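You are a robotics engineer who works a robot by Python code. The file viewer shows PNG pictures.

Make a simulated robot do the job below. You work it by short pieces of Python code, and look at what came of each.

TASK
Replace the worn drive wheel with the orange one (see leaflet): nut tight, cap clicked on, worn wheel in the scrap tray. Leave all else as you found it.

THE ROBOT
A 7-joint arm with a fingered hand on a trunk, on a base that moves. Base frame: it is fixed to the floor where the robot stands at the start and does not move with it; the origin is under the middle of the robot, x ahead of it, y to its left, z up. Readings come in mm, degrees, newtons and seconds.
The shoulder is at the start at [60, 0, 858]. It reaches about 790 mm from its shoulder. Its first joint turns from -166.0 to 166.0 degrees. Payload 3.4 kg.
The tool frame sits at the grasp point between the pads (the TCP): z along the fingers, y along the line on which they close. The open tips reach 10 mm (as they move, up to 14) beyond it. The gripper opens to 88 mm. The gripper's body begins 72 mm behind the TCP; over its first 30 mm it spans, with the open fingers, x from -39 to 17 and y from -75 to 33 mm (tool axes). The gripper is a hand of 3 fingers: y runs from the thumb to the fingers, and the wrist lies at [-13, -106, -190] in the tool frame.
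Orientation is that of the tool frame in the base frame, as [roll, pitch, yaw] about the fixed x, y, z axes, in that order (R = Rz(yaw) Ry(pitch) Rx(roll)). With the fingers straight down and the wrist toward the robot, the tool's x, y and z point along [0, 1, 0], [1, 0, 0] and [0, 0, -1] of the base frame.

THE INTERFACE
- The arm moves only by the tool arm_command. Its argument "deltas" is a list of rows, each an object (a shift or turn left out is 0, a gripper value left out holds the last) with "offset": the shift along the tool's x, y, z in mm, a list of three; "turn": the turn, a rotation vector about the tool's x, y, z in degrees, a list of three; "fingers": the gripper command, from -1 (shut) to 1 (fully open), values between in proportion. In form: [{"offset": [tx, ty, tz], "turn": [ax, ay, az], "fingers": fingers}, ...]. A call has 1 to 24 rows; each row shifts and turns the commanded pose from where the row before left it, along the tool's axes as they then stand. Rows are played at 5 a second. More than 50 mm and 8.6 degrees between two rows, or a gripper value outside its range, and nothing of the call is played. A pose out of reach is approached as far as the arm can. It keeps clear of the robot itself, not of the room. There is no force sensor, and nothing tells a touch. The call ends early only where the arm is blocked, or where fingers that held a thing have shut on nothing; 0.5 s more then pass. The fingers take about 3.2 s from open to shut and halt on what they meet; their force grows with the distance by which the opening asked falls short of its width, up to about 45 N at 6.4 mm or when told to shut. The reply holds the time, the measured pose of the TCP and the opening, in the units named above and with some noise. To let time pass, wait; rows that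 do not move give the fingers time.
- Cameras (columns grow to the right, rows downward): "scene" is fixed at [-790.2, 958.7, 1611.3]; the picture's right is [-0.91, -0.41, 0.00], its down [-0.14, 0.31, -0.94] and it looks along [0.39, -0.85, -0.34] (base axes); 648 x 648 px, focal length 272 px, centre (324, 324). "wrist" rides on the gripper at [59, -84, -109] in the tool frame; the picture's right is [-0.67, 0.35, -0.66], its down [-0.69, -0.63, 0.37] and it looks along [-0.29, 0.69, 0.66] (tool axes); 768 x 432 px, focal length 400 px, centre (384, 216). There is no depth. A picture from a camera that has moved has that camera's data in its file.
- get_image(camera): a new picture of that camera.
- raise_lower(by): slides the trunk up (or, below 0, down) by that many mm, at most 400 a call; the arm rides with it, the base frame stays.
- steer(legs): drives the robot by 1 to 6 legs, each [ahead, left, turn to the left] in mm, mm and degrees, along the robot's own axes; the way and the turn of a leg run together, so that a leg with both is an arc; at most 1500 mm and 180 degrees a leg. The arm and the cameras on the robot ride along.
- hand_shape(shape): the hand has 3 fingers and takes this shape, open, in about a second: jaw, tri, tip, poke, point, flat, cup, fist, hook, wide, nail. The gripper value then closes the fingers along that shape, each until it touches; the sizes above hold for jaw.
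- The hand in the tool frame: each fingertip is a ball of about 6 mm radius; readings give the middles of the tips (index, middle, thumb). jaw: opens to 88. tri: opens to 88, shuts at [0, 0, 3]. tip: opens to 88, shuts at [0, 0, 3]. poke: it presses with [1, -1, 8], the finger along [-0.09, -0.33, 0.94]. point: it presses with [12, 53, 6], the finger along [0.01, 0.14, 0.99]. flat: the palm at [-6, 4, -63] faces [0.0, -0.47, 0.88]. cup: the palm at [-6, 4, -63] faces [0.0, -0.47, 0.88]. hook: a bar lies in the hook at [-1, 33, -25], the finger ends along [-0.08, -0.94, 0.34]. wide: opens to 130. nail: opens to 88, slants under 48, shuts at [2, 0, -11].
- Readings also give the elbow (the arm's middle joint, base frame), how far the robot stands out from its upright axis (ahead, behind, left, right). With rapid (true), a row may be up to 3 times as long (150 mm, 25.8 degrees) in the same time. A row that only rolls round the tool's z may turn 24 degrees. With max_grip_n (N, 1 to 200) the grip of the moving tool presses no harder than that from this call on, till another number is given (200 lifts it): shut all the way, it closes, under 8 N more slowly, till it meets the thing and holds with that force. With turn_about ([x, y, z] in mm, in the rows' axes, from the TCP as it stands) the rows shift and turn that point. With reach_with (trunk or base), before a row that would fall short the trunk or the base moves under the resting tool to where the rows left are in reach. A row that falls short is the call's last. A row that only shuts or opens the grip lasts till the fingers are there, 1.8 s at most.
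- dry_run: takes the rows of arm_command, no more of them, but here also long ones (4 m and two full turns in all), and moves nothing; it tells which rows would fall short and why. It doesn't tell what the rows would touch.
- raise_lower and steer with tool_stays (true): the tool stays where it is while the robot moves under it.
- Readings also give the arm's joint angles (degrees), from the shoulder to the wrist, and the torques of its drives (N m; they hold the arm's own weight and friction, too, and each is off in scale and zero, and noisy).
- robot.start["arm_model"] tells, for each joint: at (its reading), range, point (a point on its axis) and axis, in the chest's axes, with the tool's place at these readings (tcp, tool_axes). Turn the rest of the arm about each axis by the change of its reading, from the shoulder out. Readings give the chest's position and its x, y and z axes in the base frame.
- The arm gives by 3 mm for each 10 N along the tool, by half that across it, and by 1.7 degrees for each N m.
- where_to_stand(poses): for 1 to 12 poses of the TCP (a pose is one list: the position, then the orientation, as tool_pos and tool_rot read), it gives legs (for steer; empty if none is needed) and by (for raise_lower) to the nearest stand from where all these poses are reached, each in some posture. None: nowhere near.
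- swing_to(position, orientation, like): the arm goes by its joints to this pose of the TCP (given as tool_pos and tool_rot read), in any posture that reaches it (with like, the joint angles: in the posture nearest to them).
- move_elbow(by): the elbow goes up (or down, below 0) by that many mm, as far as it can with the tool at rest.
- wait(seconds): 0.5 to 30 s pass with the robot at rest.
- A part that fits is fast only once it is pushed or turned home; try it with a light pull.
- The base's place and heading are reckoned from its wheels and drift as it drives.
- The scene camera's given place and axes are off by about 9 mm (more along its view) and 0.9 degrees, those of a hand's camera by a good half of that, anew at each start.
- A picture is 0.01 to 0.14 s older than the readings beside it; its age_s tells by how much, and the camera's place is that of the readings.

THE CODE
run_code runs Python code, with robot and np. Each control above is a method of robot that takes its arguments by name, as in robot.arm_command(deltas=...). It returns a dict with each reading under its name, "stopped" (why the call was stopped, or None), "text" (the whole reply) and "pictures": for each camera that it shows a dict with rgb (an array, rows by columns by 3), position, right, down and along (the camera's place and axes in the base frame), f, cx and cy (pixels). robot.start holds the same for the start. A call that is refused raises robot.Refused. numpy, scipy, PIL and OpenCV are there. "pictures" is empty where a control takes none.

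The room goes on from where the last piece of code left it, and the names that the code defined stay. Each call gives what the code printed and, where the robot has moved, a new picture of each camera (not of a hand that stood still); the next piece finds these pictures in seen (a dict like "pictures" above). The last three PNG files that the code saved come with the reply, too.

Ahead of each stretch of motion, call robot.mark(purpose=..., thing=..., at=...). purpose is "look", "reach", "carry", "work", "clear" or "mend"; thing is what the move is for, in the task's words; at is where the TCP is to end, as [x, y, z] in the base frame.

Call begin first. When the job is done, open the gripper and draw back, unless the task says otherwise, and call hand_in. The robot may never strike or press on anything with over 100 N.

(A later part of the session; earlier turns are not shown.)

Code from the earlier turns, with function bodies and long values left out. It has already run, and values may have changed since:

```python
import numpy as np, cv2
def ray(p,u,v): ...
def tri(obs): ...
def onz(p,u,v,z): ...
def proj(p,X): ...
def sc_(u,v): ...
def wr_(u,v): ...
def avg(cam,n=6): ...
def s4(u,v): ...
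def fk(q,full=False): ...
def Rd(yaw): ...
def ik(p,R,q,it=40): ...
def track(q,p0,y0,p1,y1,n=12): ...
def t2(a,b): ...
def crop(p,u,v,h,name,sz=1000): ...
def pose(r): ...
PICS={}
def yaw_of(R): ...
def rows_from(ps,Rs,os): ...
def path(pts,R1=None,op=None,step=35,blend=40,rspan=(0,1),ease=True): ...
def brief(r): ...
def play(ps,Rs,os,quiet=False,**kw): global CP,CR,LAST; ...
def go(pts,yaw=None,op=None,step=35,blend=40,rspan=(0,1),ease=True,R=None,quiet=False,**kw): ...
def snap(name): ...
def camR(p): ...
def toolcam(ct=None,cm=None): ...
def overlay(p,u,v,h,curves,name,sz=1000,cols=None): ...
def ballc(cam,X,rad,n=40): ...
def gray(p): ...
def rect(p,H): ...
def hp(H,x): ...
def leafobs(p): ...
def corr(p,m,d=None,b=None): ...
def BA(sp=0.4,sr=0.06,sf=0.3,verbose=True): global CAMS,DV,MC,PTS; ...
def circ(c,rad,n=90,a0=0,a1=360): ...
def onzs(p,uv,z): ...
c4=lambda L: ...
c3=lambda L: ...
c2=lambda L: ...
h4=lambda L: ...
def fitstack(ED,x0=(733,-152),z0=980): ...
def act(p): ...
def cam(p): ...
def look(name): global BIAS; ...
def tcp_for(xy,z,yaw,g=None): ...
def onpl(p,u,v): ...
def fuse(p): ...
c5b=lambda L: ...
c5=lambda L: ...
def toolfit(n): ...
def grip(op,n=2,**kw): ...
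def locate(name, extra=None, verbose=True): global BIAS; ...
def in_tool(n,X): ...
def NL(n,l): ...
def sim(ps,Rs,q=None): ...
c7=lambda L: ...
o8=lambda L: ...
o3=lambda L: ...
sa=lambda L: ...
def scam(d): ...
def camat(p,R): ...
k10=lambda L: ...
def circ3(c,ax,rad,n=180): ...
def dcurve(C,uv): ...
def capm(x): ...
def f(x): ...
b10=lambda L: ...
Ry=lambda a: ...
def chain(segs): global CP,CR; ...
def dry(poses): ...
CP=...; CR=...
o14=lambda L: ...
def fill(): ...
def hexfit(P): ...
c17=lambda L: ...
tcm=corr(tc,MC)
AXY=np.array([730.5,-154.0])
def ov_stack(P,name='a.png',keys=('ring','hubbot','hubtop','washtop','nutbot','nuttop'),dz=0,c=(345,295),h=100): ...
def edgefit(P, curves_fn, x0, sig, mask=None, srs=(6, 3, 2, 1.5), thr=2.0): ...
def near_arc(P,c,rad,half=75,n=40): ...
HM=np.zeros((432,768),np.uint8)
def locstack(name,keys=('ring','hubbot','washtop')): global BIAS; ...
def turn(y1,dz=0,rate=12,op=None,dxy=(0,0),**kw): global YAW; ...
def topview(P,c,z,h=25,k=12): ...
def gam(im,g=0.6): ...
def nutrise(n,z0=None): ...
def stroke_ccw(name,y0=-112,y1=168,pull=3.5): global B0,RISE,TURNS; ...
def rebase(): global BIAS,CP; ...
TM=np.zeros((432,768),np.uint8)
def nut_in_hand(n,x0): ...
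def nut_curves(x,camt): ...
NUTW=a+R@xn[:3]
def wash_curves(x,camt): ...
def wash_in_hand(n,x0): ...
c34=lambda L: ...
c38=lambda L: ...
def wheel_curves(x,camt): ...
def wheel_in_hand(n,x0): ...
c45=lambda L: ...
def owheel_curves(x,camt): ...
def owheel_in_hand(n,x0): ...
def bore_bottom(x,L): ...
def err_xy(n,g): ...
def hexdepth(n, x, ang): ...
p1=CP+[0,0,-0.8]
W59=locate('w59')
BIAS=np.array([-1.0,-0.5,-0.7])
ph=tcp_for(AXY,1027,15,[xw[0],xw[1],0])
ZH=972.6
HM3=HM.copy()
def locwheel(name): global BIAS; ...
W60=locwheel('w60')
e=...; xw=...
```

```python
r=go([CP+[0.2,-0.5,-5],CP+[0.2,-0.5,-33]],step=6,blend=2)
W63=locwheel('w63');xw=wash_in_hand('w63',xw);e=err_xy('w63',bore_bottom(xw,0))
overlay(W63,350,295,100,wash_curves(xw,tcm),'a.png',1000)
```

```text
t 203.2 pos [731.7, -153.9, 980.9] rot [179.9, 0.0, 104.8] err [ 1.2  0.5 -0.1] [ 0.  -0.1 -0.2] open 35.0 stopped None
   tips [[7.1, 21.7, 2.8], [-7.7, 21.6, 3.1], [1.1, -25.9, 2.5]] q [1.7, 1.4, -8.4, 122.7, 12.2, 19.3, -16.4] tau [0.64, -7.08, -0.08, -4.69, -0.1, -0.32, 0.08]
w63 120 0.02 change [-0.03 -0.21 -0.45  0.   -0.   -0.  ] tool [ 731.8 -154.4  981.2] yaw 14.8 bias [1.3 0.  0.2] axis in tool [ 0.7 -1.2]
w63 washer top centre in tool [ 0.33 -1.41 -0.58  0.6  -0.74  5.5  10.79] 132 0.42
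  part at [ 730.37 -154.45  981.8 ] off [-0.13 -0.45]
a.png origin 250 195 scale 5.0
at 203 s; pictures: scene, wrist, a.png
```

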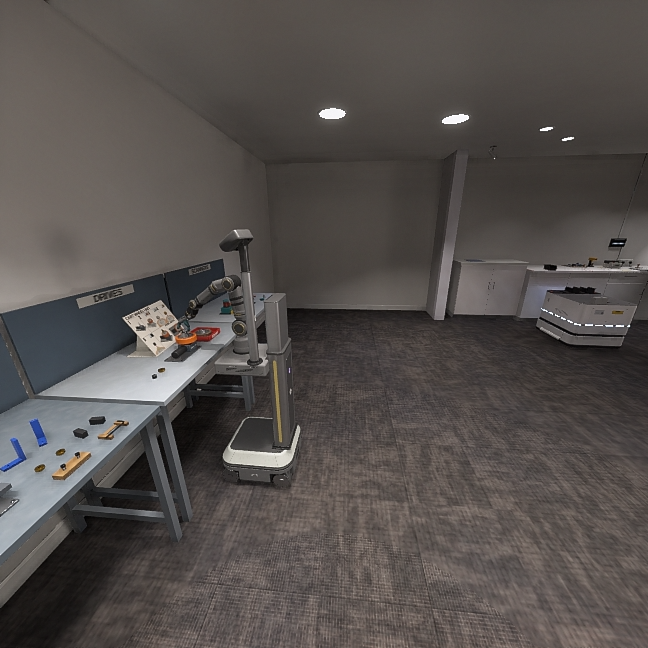

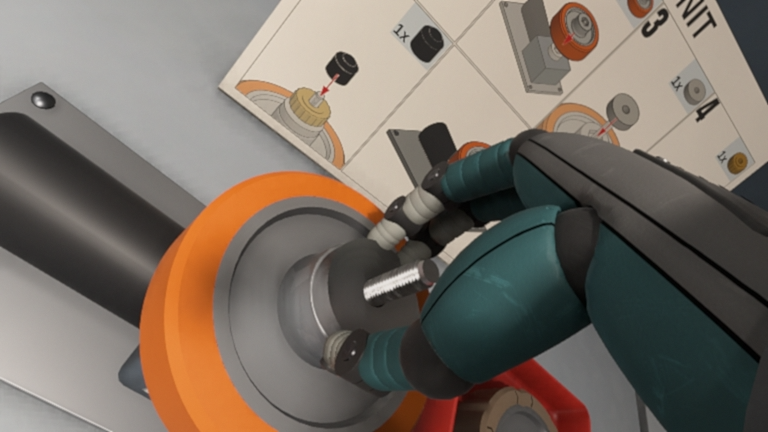

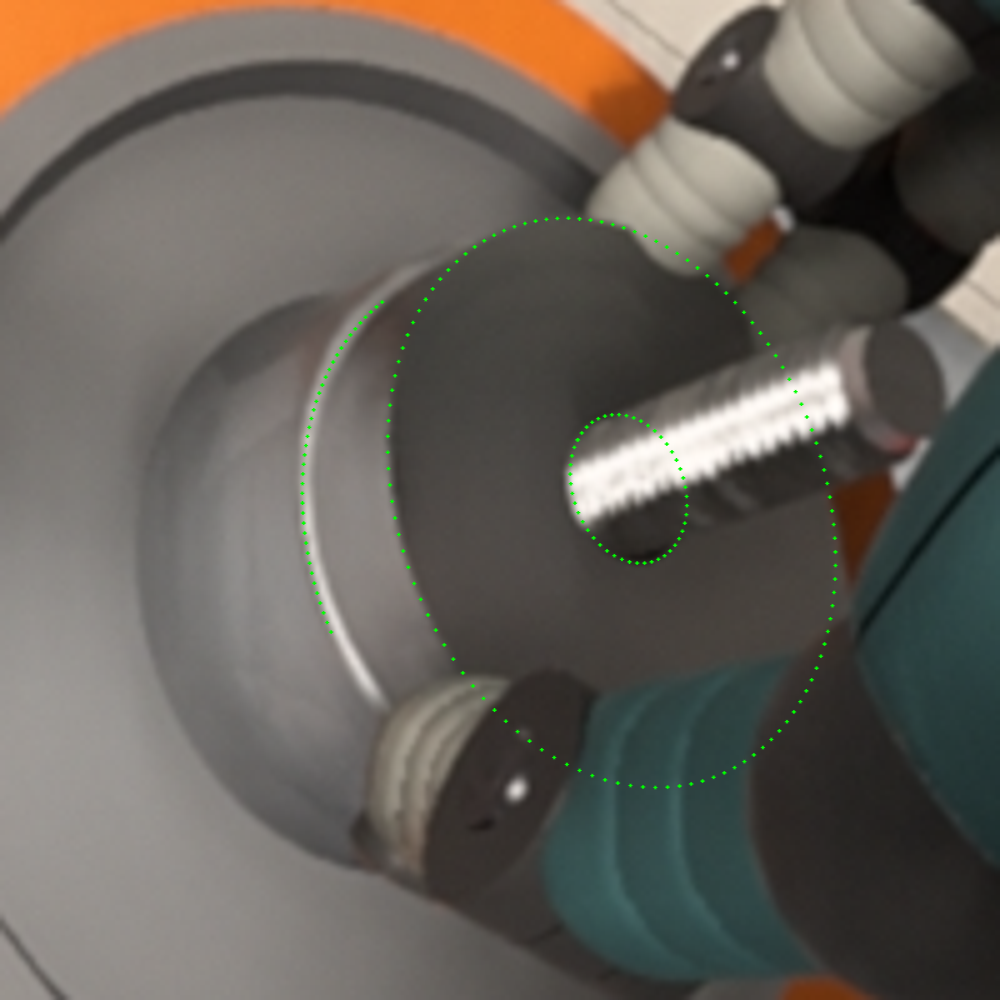

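```python
p1=CP+[0,0,-1.5]
r=play([p1,p1,p1],[CR]*3,[None,None,56])
robot.mark(purpose='reach',thing='nut',at=[*NUTW[:2].round(),864])
xw[6]=9.3
W64=locwheel('w64');xw=wash_in_hand('w64',xw);e=err_xy('w64',bore_bottom(xw,0))
pn=tcp_for(NUTW[:2],886,20,[0,-0.7,0])
pp=path([[*CP[:2],1065],[*pn[:2],1000],pn],Rd(20),op=54,step=32,blend=45,rspan=(0.2,0.9))
r=play(*pp);YAW=20
W65=locate('w65');xn=nut_in_hand('w65',np.r_[in_tool('w65',NUTW),0,0]);xn=nut_in_hand('w65',xn);overlay(W65,345,300,80,nut_curves(xn,tcm),'b.png',1120)
```

```text
t 204.9 pos [730.3, -153.8, 977.9] rot [180.0, 0.0, 104.8] err [-0.2  0.6 -1.6] [ 0.   0.  -0.2] open 54.7 stopped None
   tips [[7.1, 34.6, 3.4], [-7.6, 33.2, 3.1], [0.2, -34.9, 2.0]] q [1.6, 1.5, -8.4, 123.1, 12.3, 18.9, -16.4] tau [0.41, -7.21, 0.2, -5.5, 0.06, -0.39, 0.09]
w64 117 0.01 change [-0.1 -0.1 -0.2  0.  -0.  -0. ] tool [ 730.9 -154.   978.4] yaw 14.8 bias [ 0.4  0.4 -1.1] axis in tool [ 0.1 -0.4]
w64 washer top centre in tool [ 3.25 -6.09 -6.66  1.38  1.2   3.1   5.13] 88 0.35
  part at [ 724.14 -152.43  985.  ] off [-6.36  1.57]
t 208.8 pos [627.0, 109.9, 884.5] rot [179.8, 0.1, 110.2] err [-1.8 -0.6 -1.5] [-0.  -0.2  0.2] open 53.8 stopped None
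   tips [[7.8, 32.8, 3.0], [-8.1, 32.9, 2.7], [0.2, -34.2, 1.9]] q [-27.9, 23.9, 9.4, 114.2, -69.2, 25.2, 94.1] tau [0.17, -9.99, 0.26, -4.71, -0.27, -0.1, 0.12]
w65 0 marks; d [0. 0. 0. 0. 0. 0.] tool [627.  110.4 884.8] bias [-1.8 -0.1 -1.2] rot err [-0.07 -0.24  0.21] axis in tool [-283.9    5.8]
w65 nut top centre in tool [-0.93  1.58 18.52  1.21  0.01] 170 0.26
w65 nut top centre in tool [-0.96  1.64 18.6   1.18 -0.02] 170 0.25
b.png origin 265 220 scale 7.0
at 209 s; pictures: scene, wrist, b.png
```

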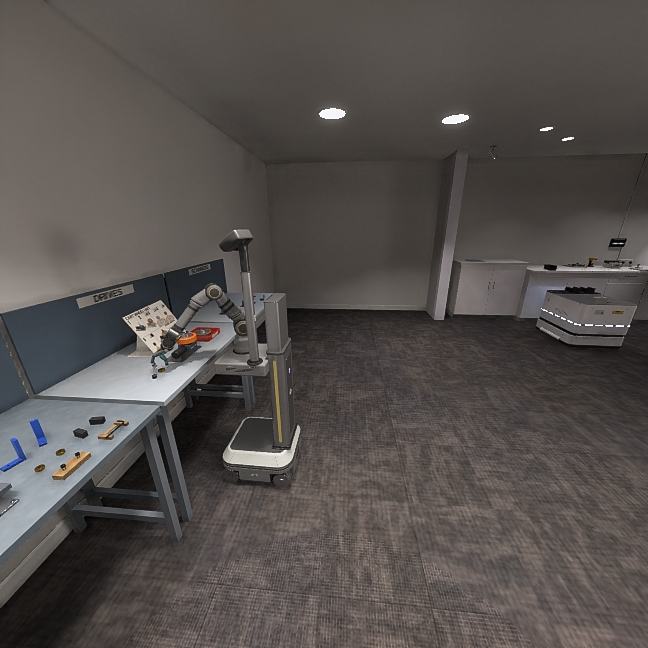

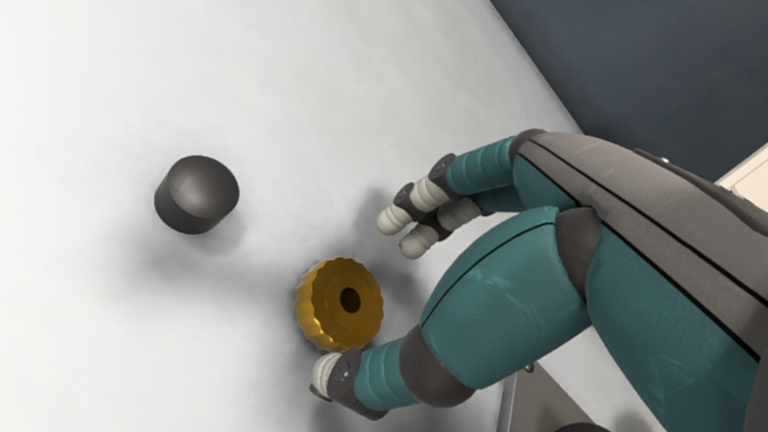

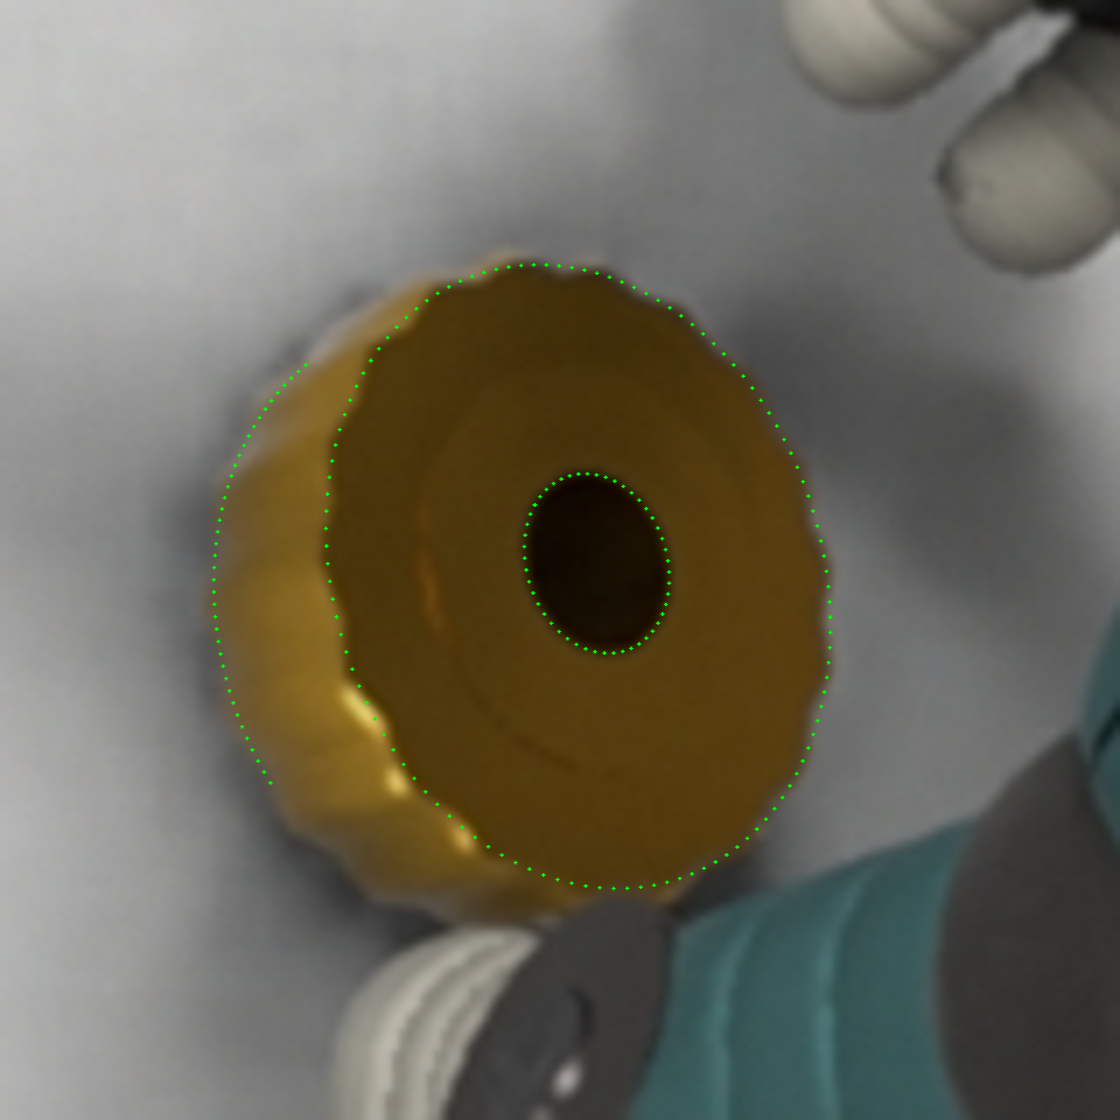

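```python
ov_stack(W64,keys=('ring','hubbot','hubtop','washtop'),c=(360,290))
want=np.array([0,-0.7,-3.0])
r=go([CP+CR@((xn[:3]-want)*[0.8,0.8,1])],step=7,op=48)
W66=locate('w66');xn=nut_in_hand('w66',np.r_[want,0,0]);xn=nut_in_hand('w66',xn)
e=CR@(xn[:3]-want);print(e);assert np.linalg.norm(e)<3.5
p1=CP+(0.8*e if np.linalg.norm(e)>0.8 else 0)
r=play([p1]*4,[CR]*4,[48,0,0,0],max_grip_n=12)
W67=locate('w67');xn=nut_in_hand('w67',np.r_[want,0,0]);xn=nut_in_hand('w67',xn);overlay(W67,375,295,70,nut_curves(xn,tcm),'b.png',980)
```

```text
a.png origin 260 190 scale 6.0
t 210.4 pos [630.5, 111.6, 861.4] rot [179.8, 0.1, 110.4] err [-0.3  1.1 -3. ] [-0.  -0.2  0.4] open 47.5 stopped None
   tips [[7.0, 29.8, 3.3], [-8.7, 31.0, 3.2], [-0.2, -30.6, 2.5]] q [-29.9, 27.7, 6.7, 113.4, -75.1, 23.3, 100.4] tau [0.06, -10.16, 0.24, -4.35, -0.26, 0.0, 0.14]
w66 0 marks; d [0. 0. 0. 0. 0. 0.] tool [630.8 111.7 862. ] bias [-0.   1.3 -2.4] rot err [-0.06 -0.24  0.37] axis in tool [-283.8    1. ]
w66 nut top centre in tool [-0.64 -2.71 -3.14  0.17  0.77] 163 0.25
w66 nut top centre in tool [-0.63 -2.71 -3.16  0.19  0.76] 163 0.25
[-1.67720736 -1.28148442  0.15756463]
t 212.0 pos [629.2, 109.0, 862.4] rot [179.8, 0.2, 110.2] err [-0.3 -0.4 -2.1] [-0.1 -0.3  0.2] open 31.6 stopped None
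   tips [[6.8, 20.5, 2.7], [-8.1, 20.9, 2.6], [-0.1, -23.5, 1.8]] q [-30.1, 27.4, 6.6, 114.0, -75.6, 23.3, 101.1] tau [0.41, -10.81, 0.37, -5.06, -0.2, 0.05, 0.1]
w67 0 marks; d [0. 0. 0. 0. 0. 0.] tool [629.4 109.6 862.7] bias [-0.1  0.2 -1.9] rot err [-0.13 -0.26  0.22] axis in tool [-282.3    3.8]
w67 nut top centre in tool [-0.42  0.07 -3.97  1.08 -0.03] 160 0.27
w67 nut top centre in tool [-0.4   0.04 -4.02  1.16 -0.09] 161 0.26
b.png origin 305 225 scale 7.0
at 212 s; pictures: scene, wrist, a.png, b.png
```

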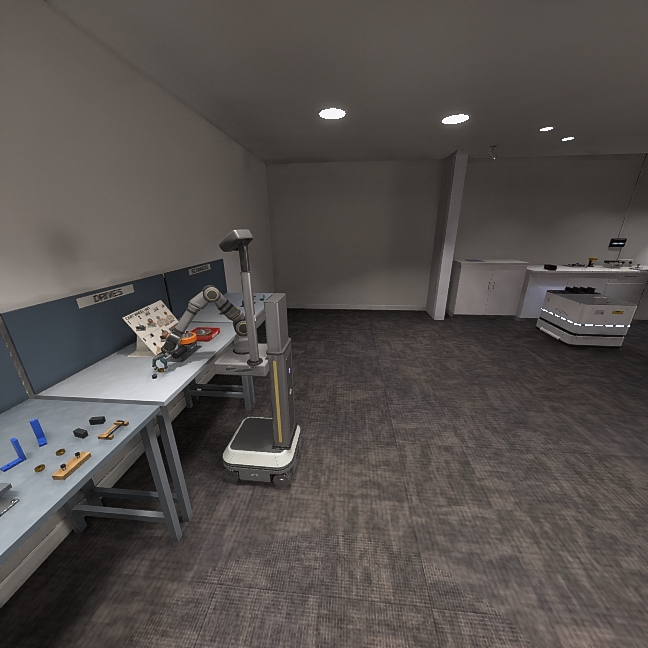

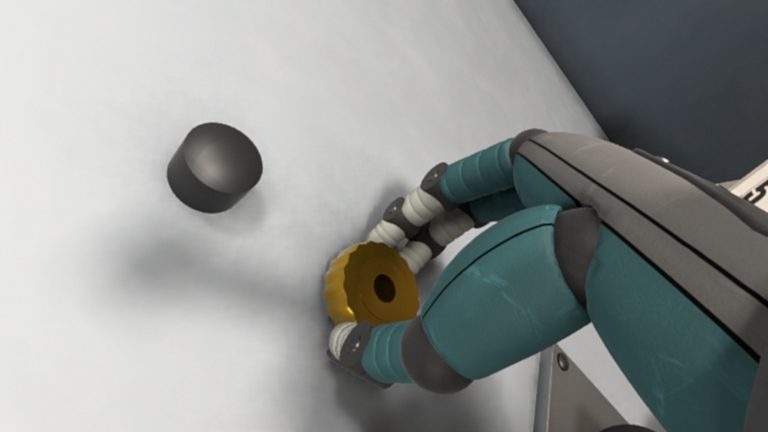

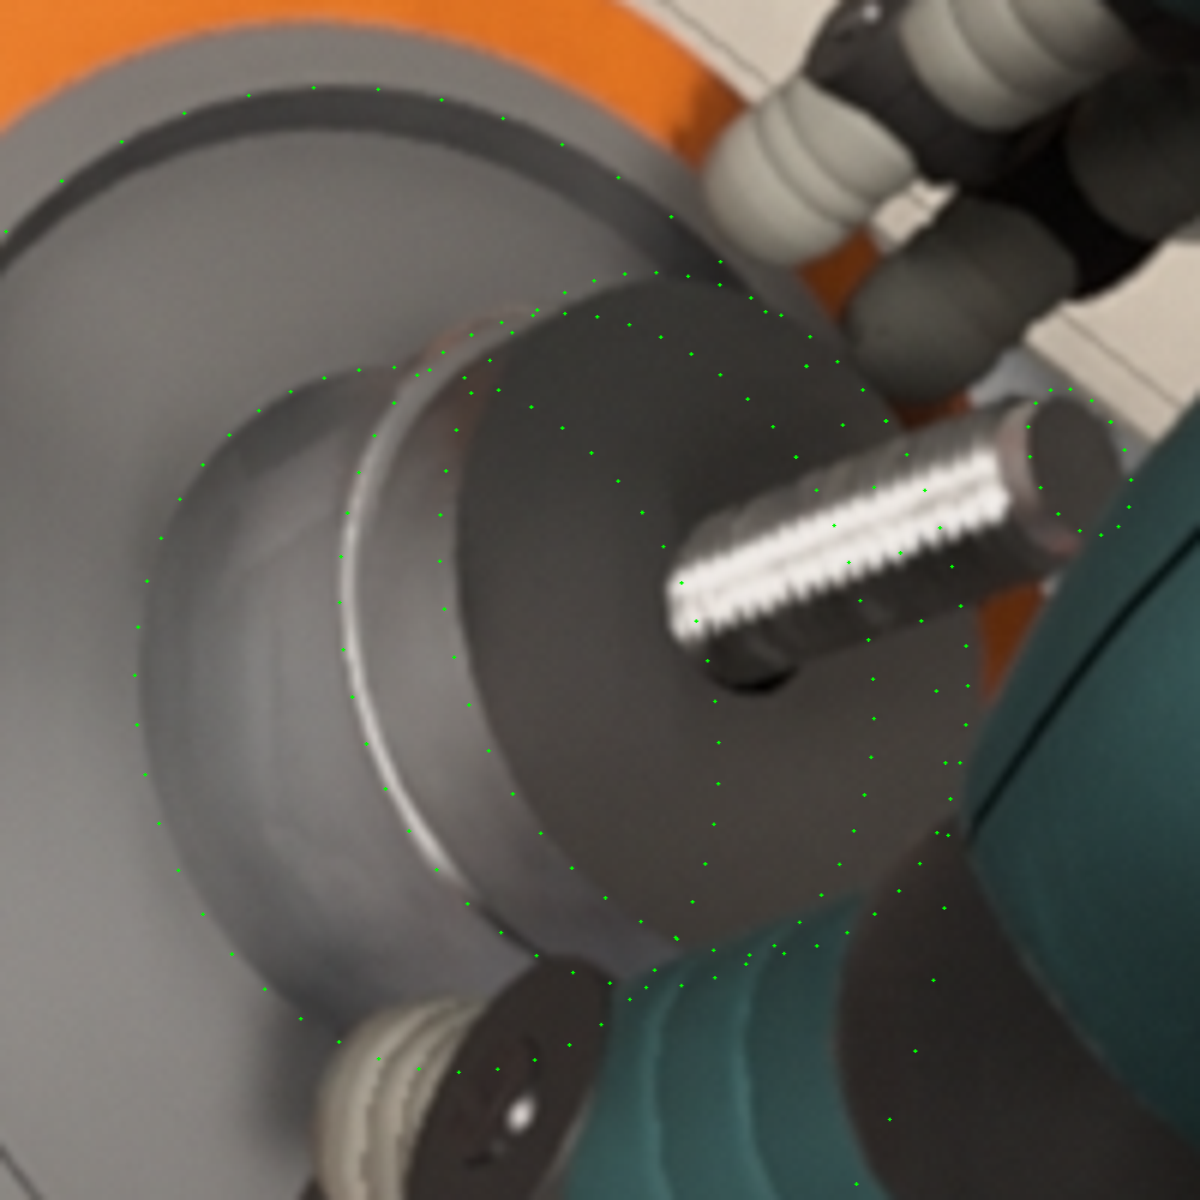

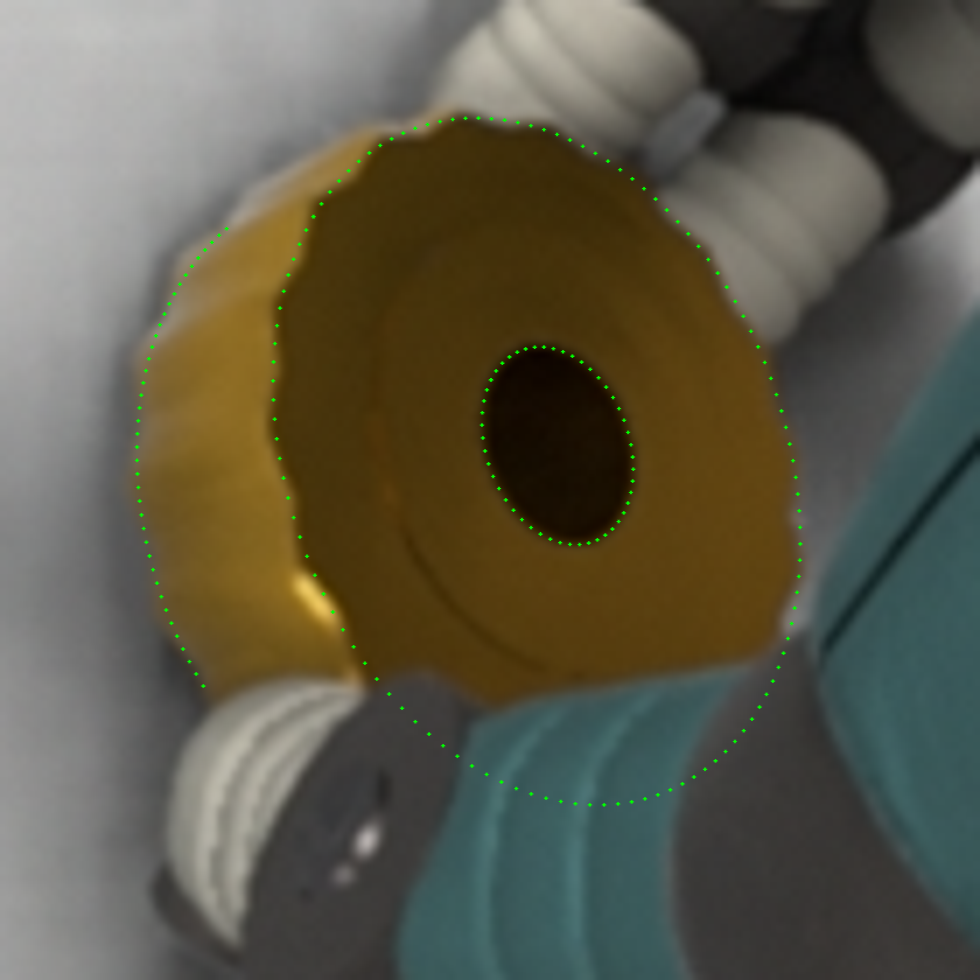

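```python
BIAS=np.array([0,0.3,-1.3]);rebase()
ph=tcp_for(AXY,1030,140,[xn[0],xn[1],0])
pp=path([[*CP[:2],1010],[*ph[:2],1062],ph],Rd(140),step=30,blend=60,rspan=(0.2,0.95))
d=robot.dry_run(deltas=rows_from(*[a[1::2] for a in pp]));print(len(pp[0]),d['text'],sim(*pp[:2])[-1])
if 'every row' in d['text']:
    robot.mark(purpose='carry',thing='nut',at=[*AXY,1000])
    r=play(*pp);YAW=140
    W68=locwheel('w68');xn=nut_in_hand('w68',xn);e=err_xy('w68',bore_bottom(xn,16.3))
    overlay(W68,335,300,100,nut_curves(xn,tcm)+[proj(W68,circ([*AXY,ZH-16],48.83)),proj(W68,circ([*AXY,981.6],5,24))],'a.png',1200)
```

```text
24 every row is in reach
fingertips at the last pose, as now bent (base frame): [[710.0, -146.0, 1027.0], [720.0, -134.0, 1027.0], [748.0, -169.0, 1028.0]] (array([  33.,   42.,   31.,   61.,    9.,  104., -125.]), True)
t 217.3 pos [732.0, -154.9, 1028.3] rot [179.8, 0.0, -129.9] err [ 1.7 -0.6 -1.7] [0.1 0.2 0.1] open 31.3 stopped None
   tips [[8.3, 20.5, 3.2], [-8.1, 20.9, 2.6], [-0.1, -23.5, 1.8]] q [32.4, 42.4, 30.9, 60.3, 9.4, 104.6, -125.3] tau [0.52, -13.62, 2.13, -4.9, 0.41, 0.27, 0.09]
w68 136 0.01 change [-0.3   0.47 -1.15  0.    0.    0.  ] tool [ 731.6 -153.7 1027.5] yaw 140.1 bias [ 1.3  0.7 -2.5] axis in tool [1.  0.6]
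w68 nut top centre in tool [-0.34 -0.43 -4.03  0.9   1.11] 152 0.28
  part at [ 732.14 -154.06 1015.18] off [ 1.64 -0.06]
a.png origin 235 200 scale 6.0
at 217 s; pictures: scene, wrist, a.png
```

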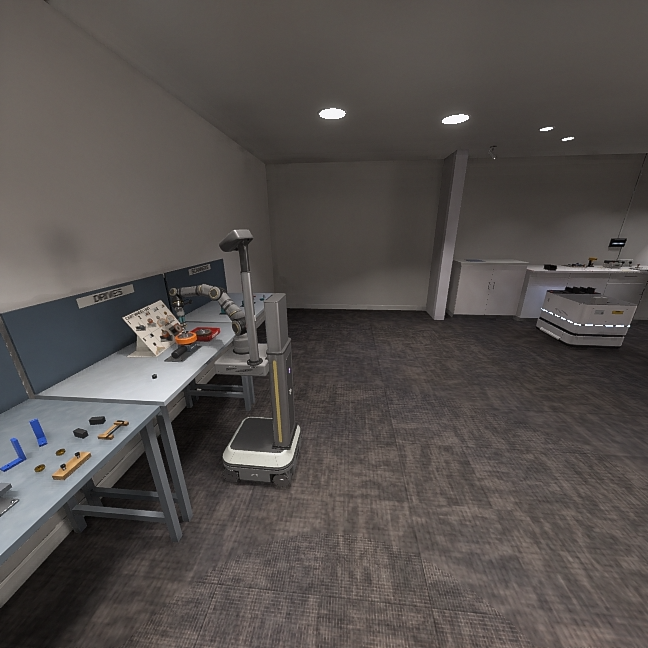

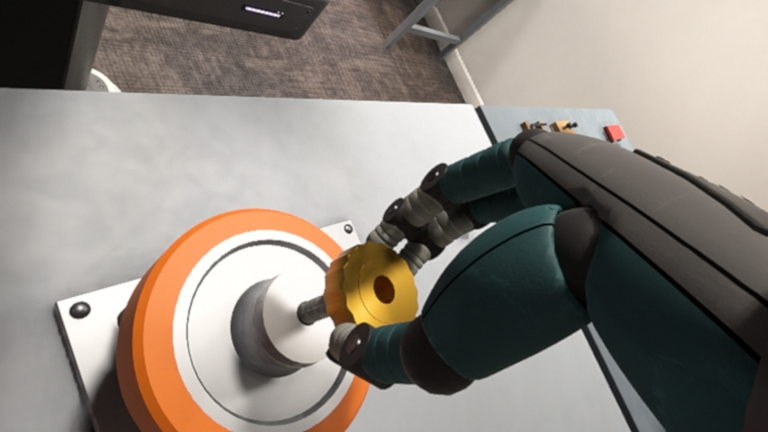

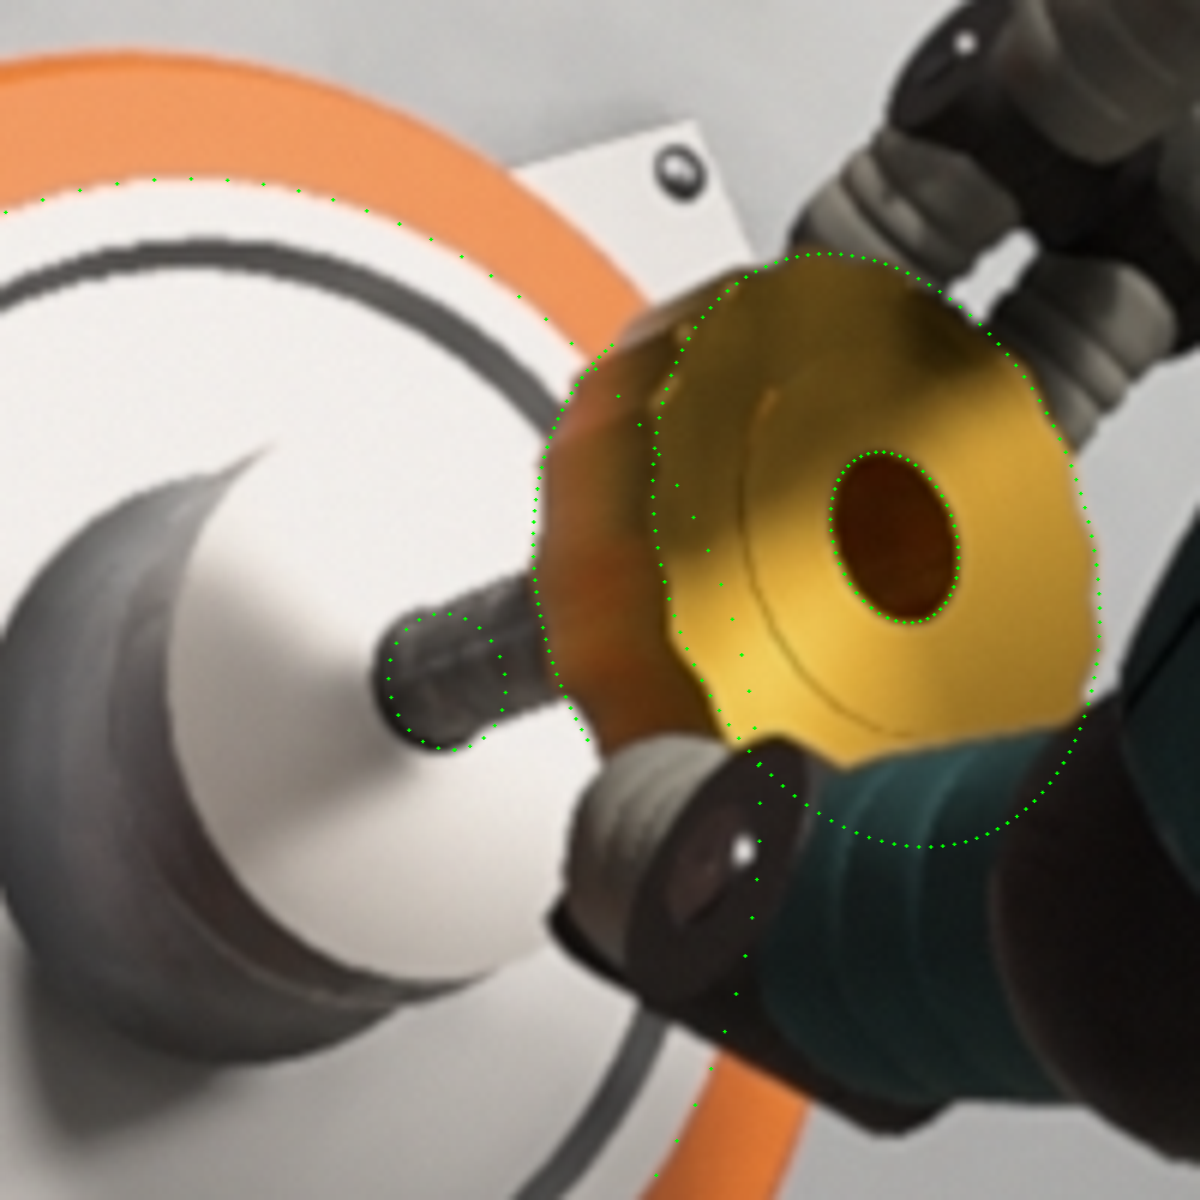

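```python
r=go([CP+e*0.7+[0,0,-3]],step=1.8,ease=False)
W69=locwheel('w69');xn=nut_in_hand('w69',xn);e=err_xy('w69',bore_bottom(xn,16.3))
if np.linalg.norm(e)<0.9:
    r=go([CP+e*0.6+[0,0,-1.5],CP+e*0.6+[0,0,-9]],step=2.3,blend=1,ease=False)
    W70=locwheel('w70');xn=nut_in_hand('w70',xn);e=err_xy('w70',bore_bottom(xn,16.3))
    overlay(W70,335,300,100,nut_curves(xn,tcm),'a.png',1000)
```

```text
t 218.1 pos [730.3, -153.4, 1026.0] rot [179.8, 0.0, -129.9] err [ 1.2  0.9 -1. ] [0.1 0.2 0.1] open 29.9 stopped None
   tips [[7.8, 19.7, 4.2], [-7.8, 20.5, 3.5], [-1.0, -22.5, 1.6]] q [32.8, 41.9, 30.9, 61.7, 9.5, 103.8, -125.6] tau [0.76, -13.49, 2.16, -4.9, 0.42, 0.25, 0.06]
w69 129 0.24 change [-0.07 -0.35 -1.27 -0.   -0.    0.  ] tool [ 730.1 -154.  1025.4] yaw 140.0 bias [ 1.   0.3 -1.6] axis in tool [-0.2 -0.4]
w69 nut top centre in tool [-0.08 -0.3  -3.94  1.59  0.08] 156 0.28
  part at [ 730.67 -154.37 1013.  ] off [ 0.17 -0.37]
t 219.2 pos [730.2, -153.4, 1020.3] rot [179.8, 0.0, -129.9] err [1.2 0.7 2.3] [0.1 0.2 0.1] open 30.2 stopped None
   tips [[7.6, 20.5, 2.6], [-8.1, 21.4, 2.9], [0.2, -23.0, 2.5]] q [32.9, 42.0, 30.8, 63.0, 9.3, 102.4, -126.1] tau [0.6, -12.82, 2.18, -4.84, 0.39, 0.27, 0.07]
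w70 126 0.23 change [-0.91 -0.08 -1.69 -0.    0.    0.  ] tool [ 729.4 -153.3 1017.2] yaw 140.0 bias [ 0.4  0.8 -0.8] axis in tool [-0.1 -1.3]
w70 nut top centre in tool [-0.25 -0.53 -3.8   0.43  0.91] 155 0.46
  part at [ 729.9  -153.66 1004.68] off [-0.6   0.34]
a.png origin 235 200 scale 5.0
at 219 s; pictures: scene, wrist, a.png
```

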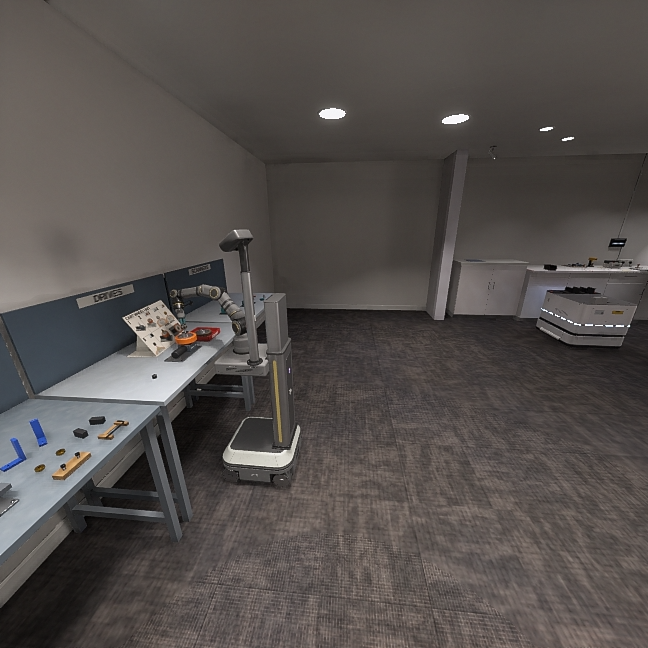

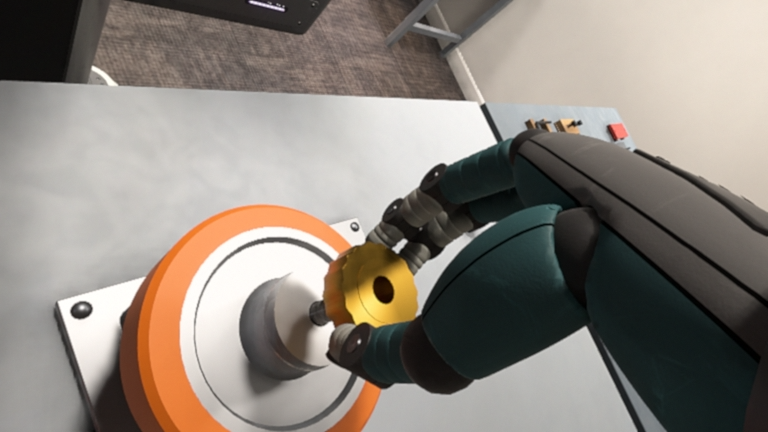

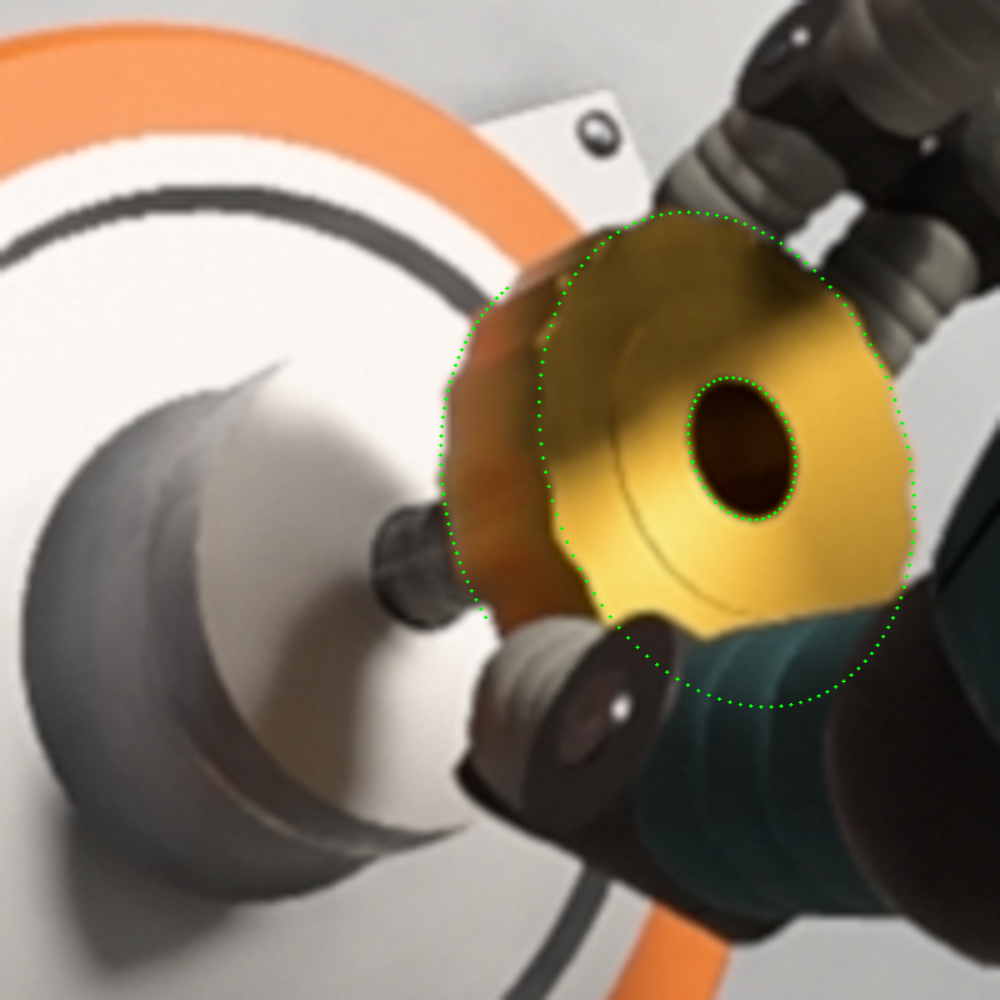

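```python
r=turn(162,dz=-20,dxy=(0.4,-0.2),rate=5)
W71=locwheel('w71');xn=nut_in_hand('w71',xn);e=err_xy('w71',bore_bottom(xn,0))
RISE=6;print(nutrise('w71'))
ov_stack(W71,dz=6)
```

```text
t 220.8 pos [729.8, -156.1, 999.7] rot [179.9, 0.0, -108.0] err [ 0.4 -1.8  1.7] [0.  0.1 0. ] open 30.0 stopped None
   tips [[7.0, 20.2, 3.5], [-8.1, 21.4, 2.9], [0.2, -23.0, 2.5]] q [27.5, 48.6, 31.9, 56.0, -1.6, 111.0, -142.2] tau [1.01, -11.99, 1.18, -4.75, -0.56, 0.16, 0.07]
w71 118 0.25 change [ 0.02  0.16 -0.69 -0.    0.   -0.  ] tool [ 729.3 -154.2  998.7] yaw 162.0 bias [-0.2  0.1  0.7] axis in tool [-0.6 -1.1]
w71 nut top centre in tool [-0.31 -0.38 -4.34  0.12  0.21] 145 0.41
  part at [ 729.73 -154.04 1003.04] off [-0.77 -0.04]
(1003.3, 78, 0.71)
a.png origin 245 195 scale 6.0
at 221 s; pictures: scene, wrist, a.png
```

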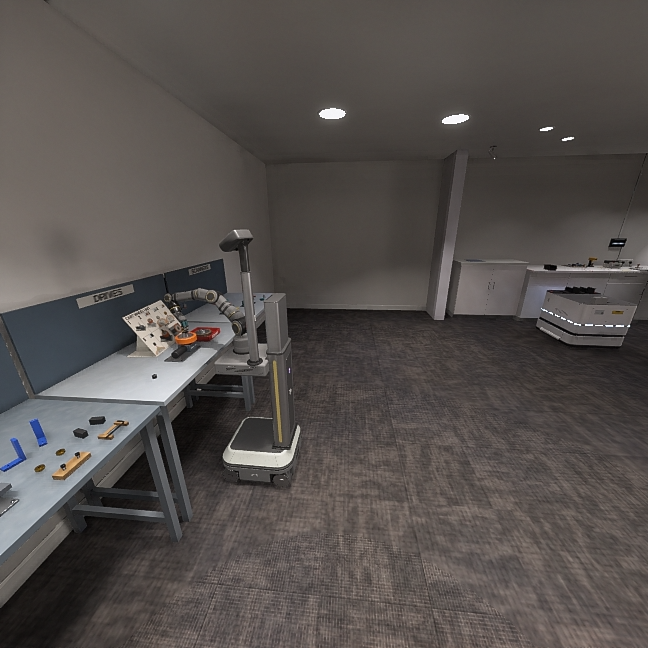

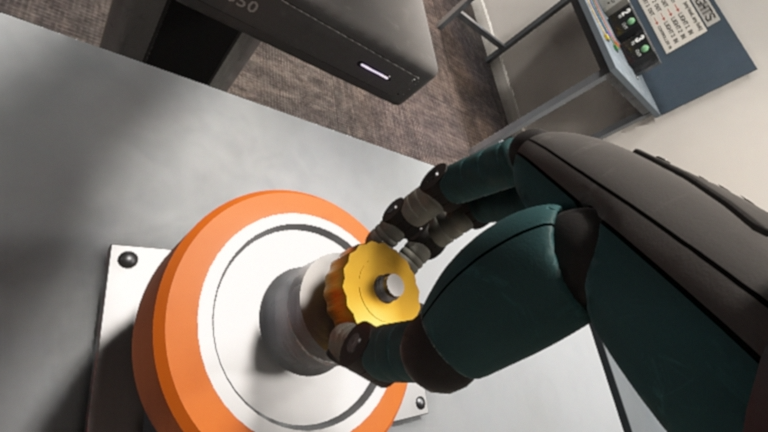

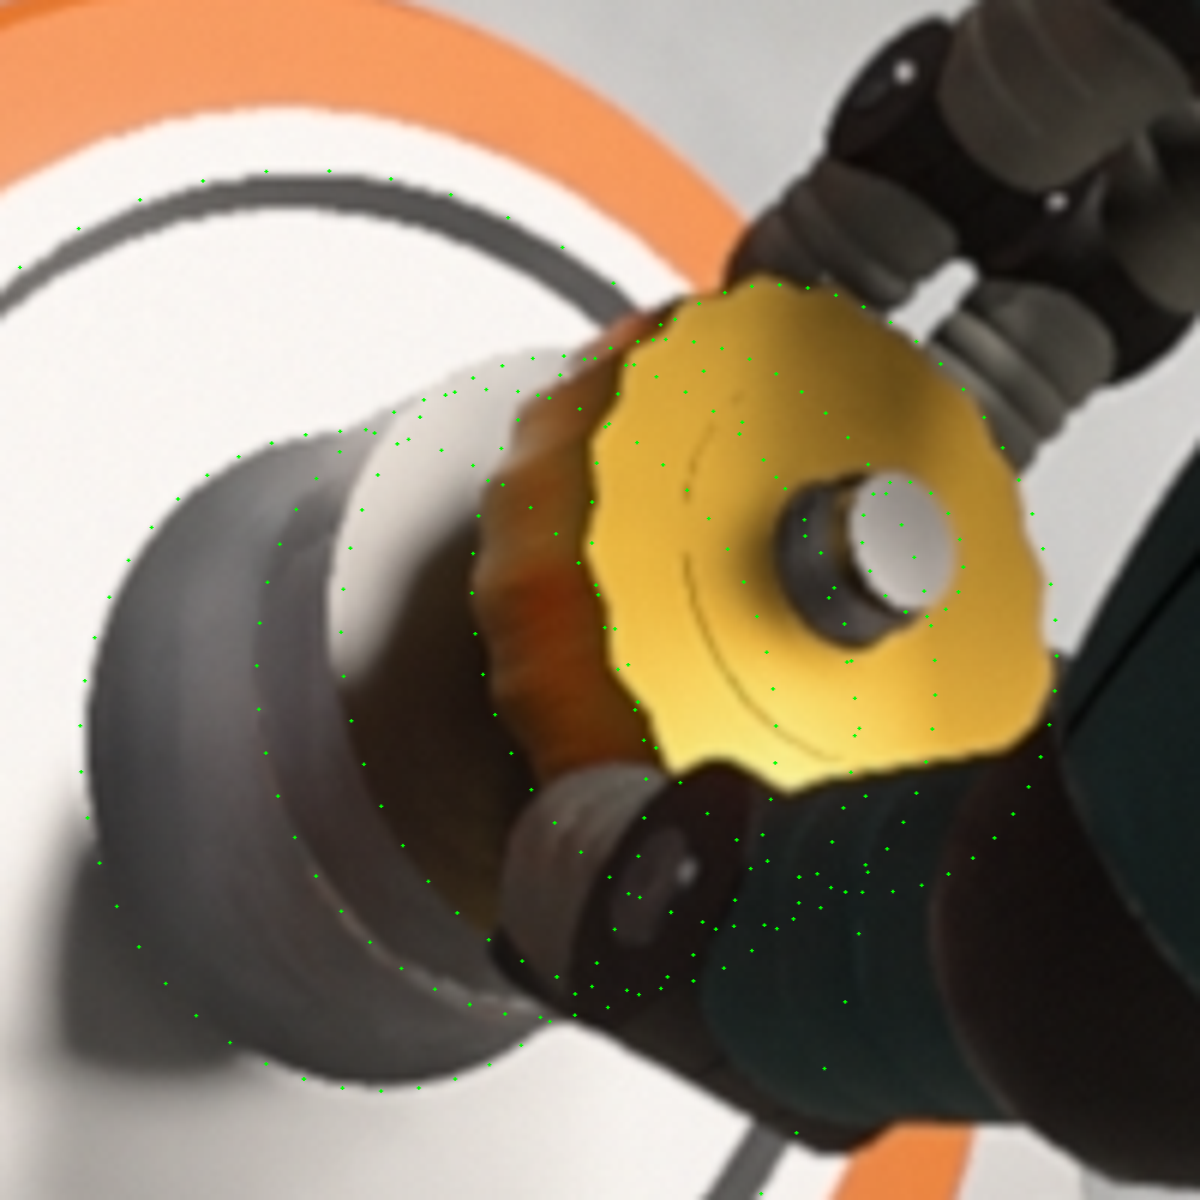

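```python
def protrusion(n,zn):
    P=CAMS[n]
    def cv(x):
        c=np.r_[AXY,1009.6]+P['right']*x[0]+P['down']*x[1]
        return [proj(P,circ(c,4.0,50)),proj(P,near_arc(P,c-[0,0,x[2]],5.1,60,40)),proj(P,near_arc(P,c-[0,0,x[2]+0.1],18.1,180,90))]
    x,k,e=edgefit(P,cv,[0,0,1009.6-zn],np.array([2,2,3.]),TM,srs=(3,2,1.5));return round(float(x[2]),2),k,e
for n,z in (('w18',997.3),('w19',997.3),('w20',997.6),('w21',998.4),('w22a',998.4),('w22',999.6),('w25',1003),('w26a',1003),('w71',1003.3)):print(n,protrusion(n,z))
robot.mark(purpose='work',thing='nut',at=[*AXY,995])
r=turn(-112,dz=-2.4,rate=15,op=0,max_grip_n=16);TIN=274;RISE=6-TIN/240
W72=locwheel('w72');print(nutrise('w72'),protrusion('w72',997.3+RISE));ov_stack(W72,dz=RISE)
```

```text
w18 (12.0, 129, 0.43)
w19 (12.11, 136, 0.47)
w20 (11.99, 128, 0.25)
w21 (10.89, 142, 0.25)
w22a (10.95, 133, 0.5)
w22 (9.71, 141, 0.26)
w25 (6.33, 149, 0.26)
w26a (6.55, 139, 0.29)
w71 (5.84, 138, 0.25)
t 225.4 pos [728.3, -154.4, 998.0] rot [-179.9, -0.4, -21.7] err [-1.1 -0.1  2.4] [-0.1 -0.4  0.3] open 28.1 stopped None
   tips [[8.5, 19.7, 4.2], [-7.4, 21.3, 3.7], [1.4, -21.1, 2.2]] q [12.5, 35.7, 26.0, 75.5, -36.9, 102.6, 145.3] tau [0.76, -9.33, 0.45, -3.91, -0.15, 0.05, 0.15]
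w72 126 0.01 change [ 0.33 -0.91 -1.08 -0.01 -0.    0.  ] tool [ 729.4 -154.6  997.2] yaw -111.7 bias [-0.  -0.4  1.6] axis in tool [ 0.8 -1. ]
(1003.09, 71, 0.74) (7.34, 131, 0.27)
a.png origin 245 195 scale 6.0
at 225 s; pictures: scene, wrist, a.png
```

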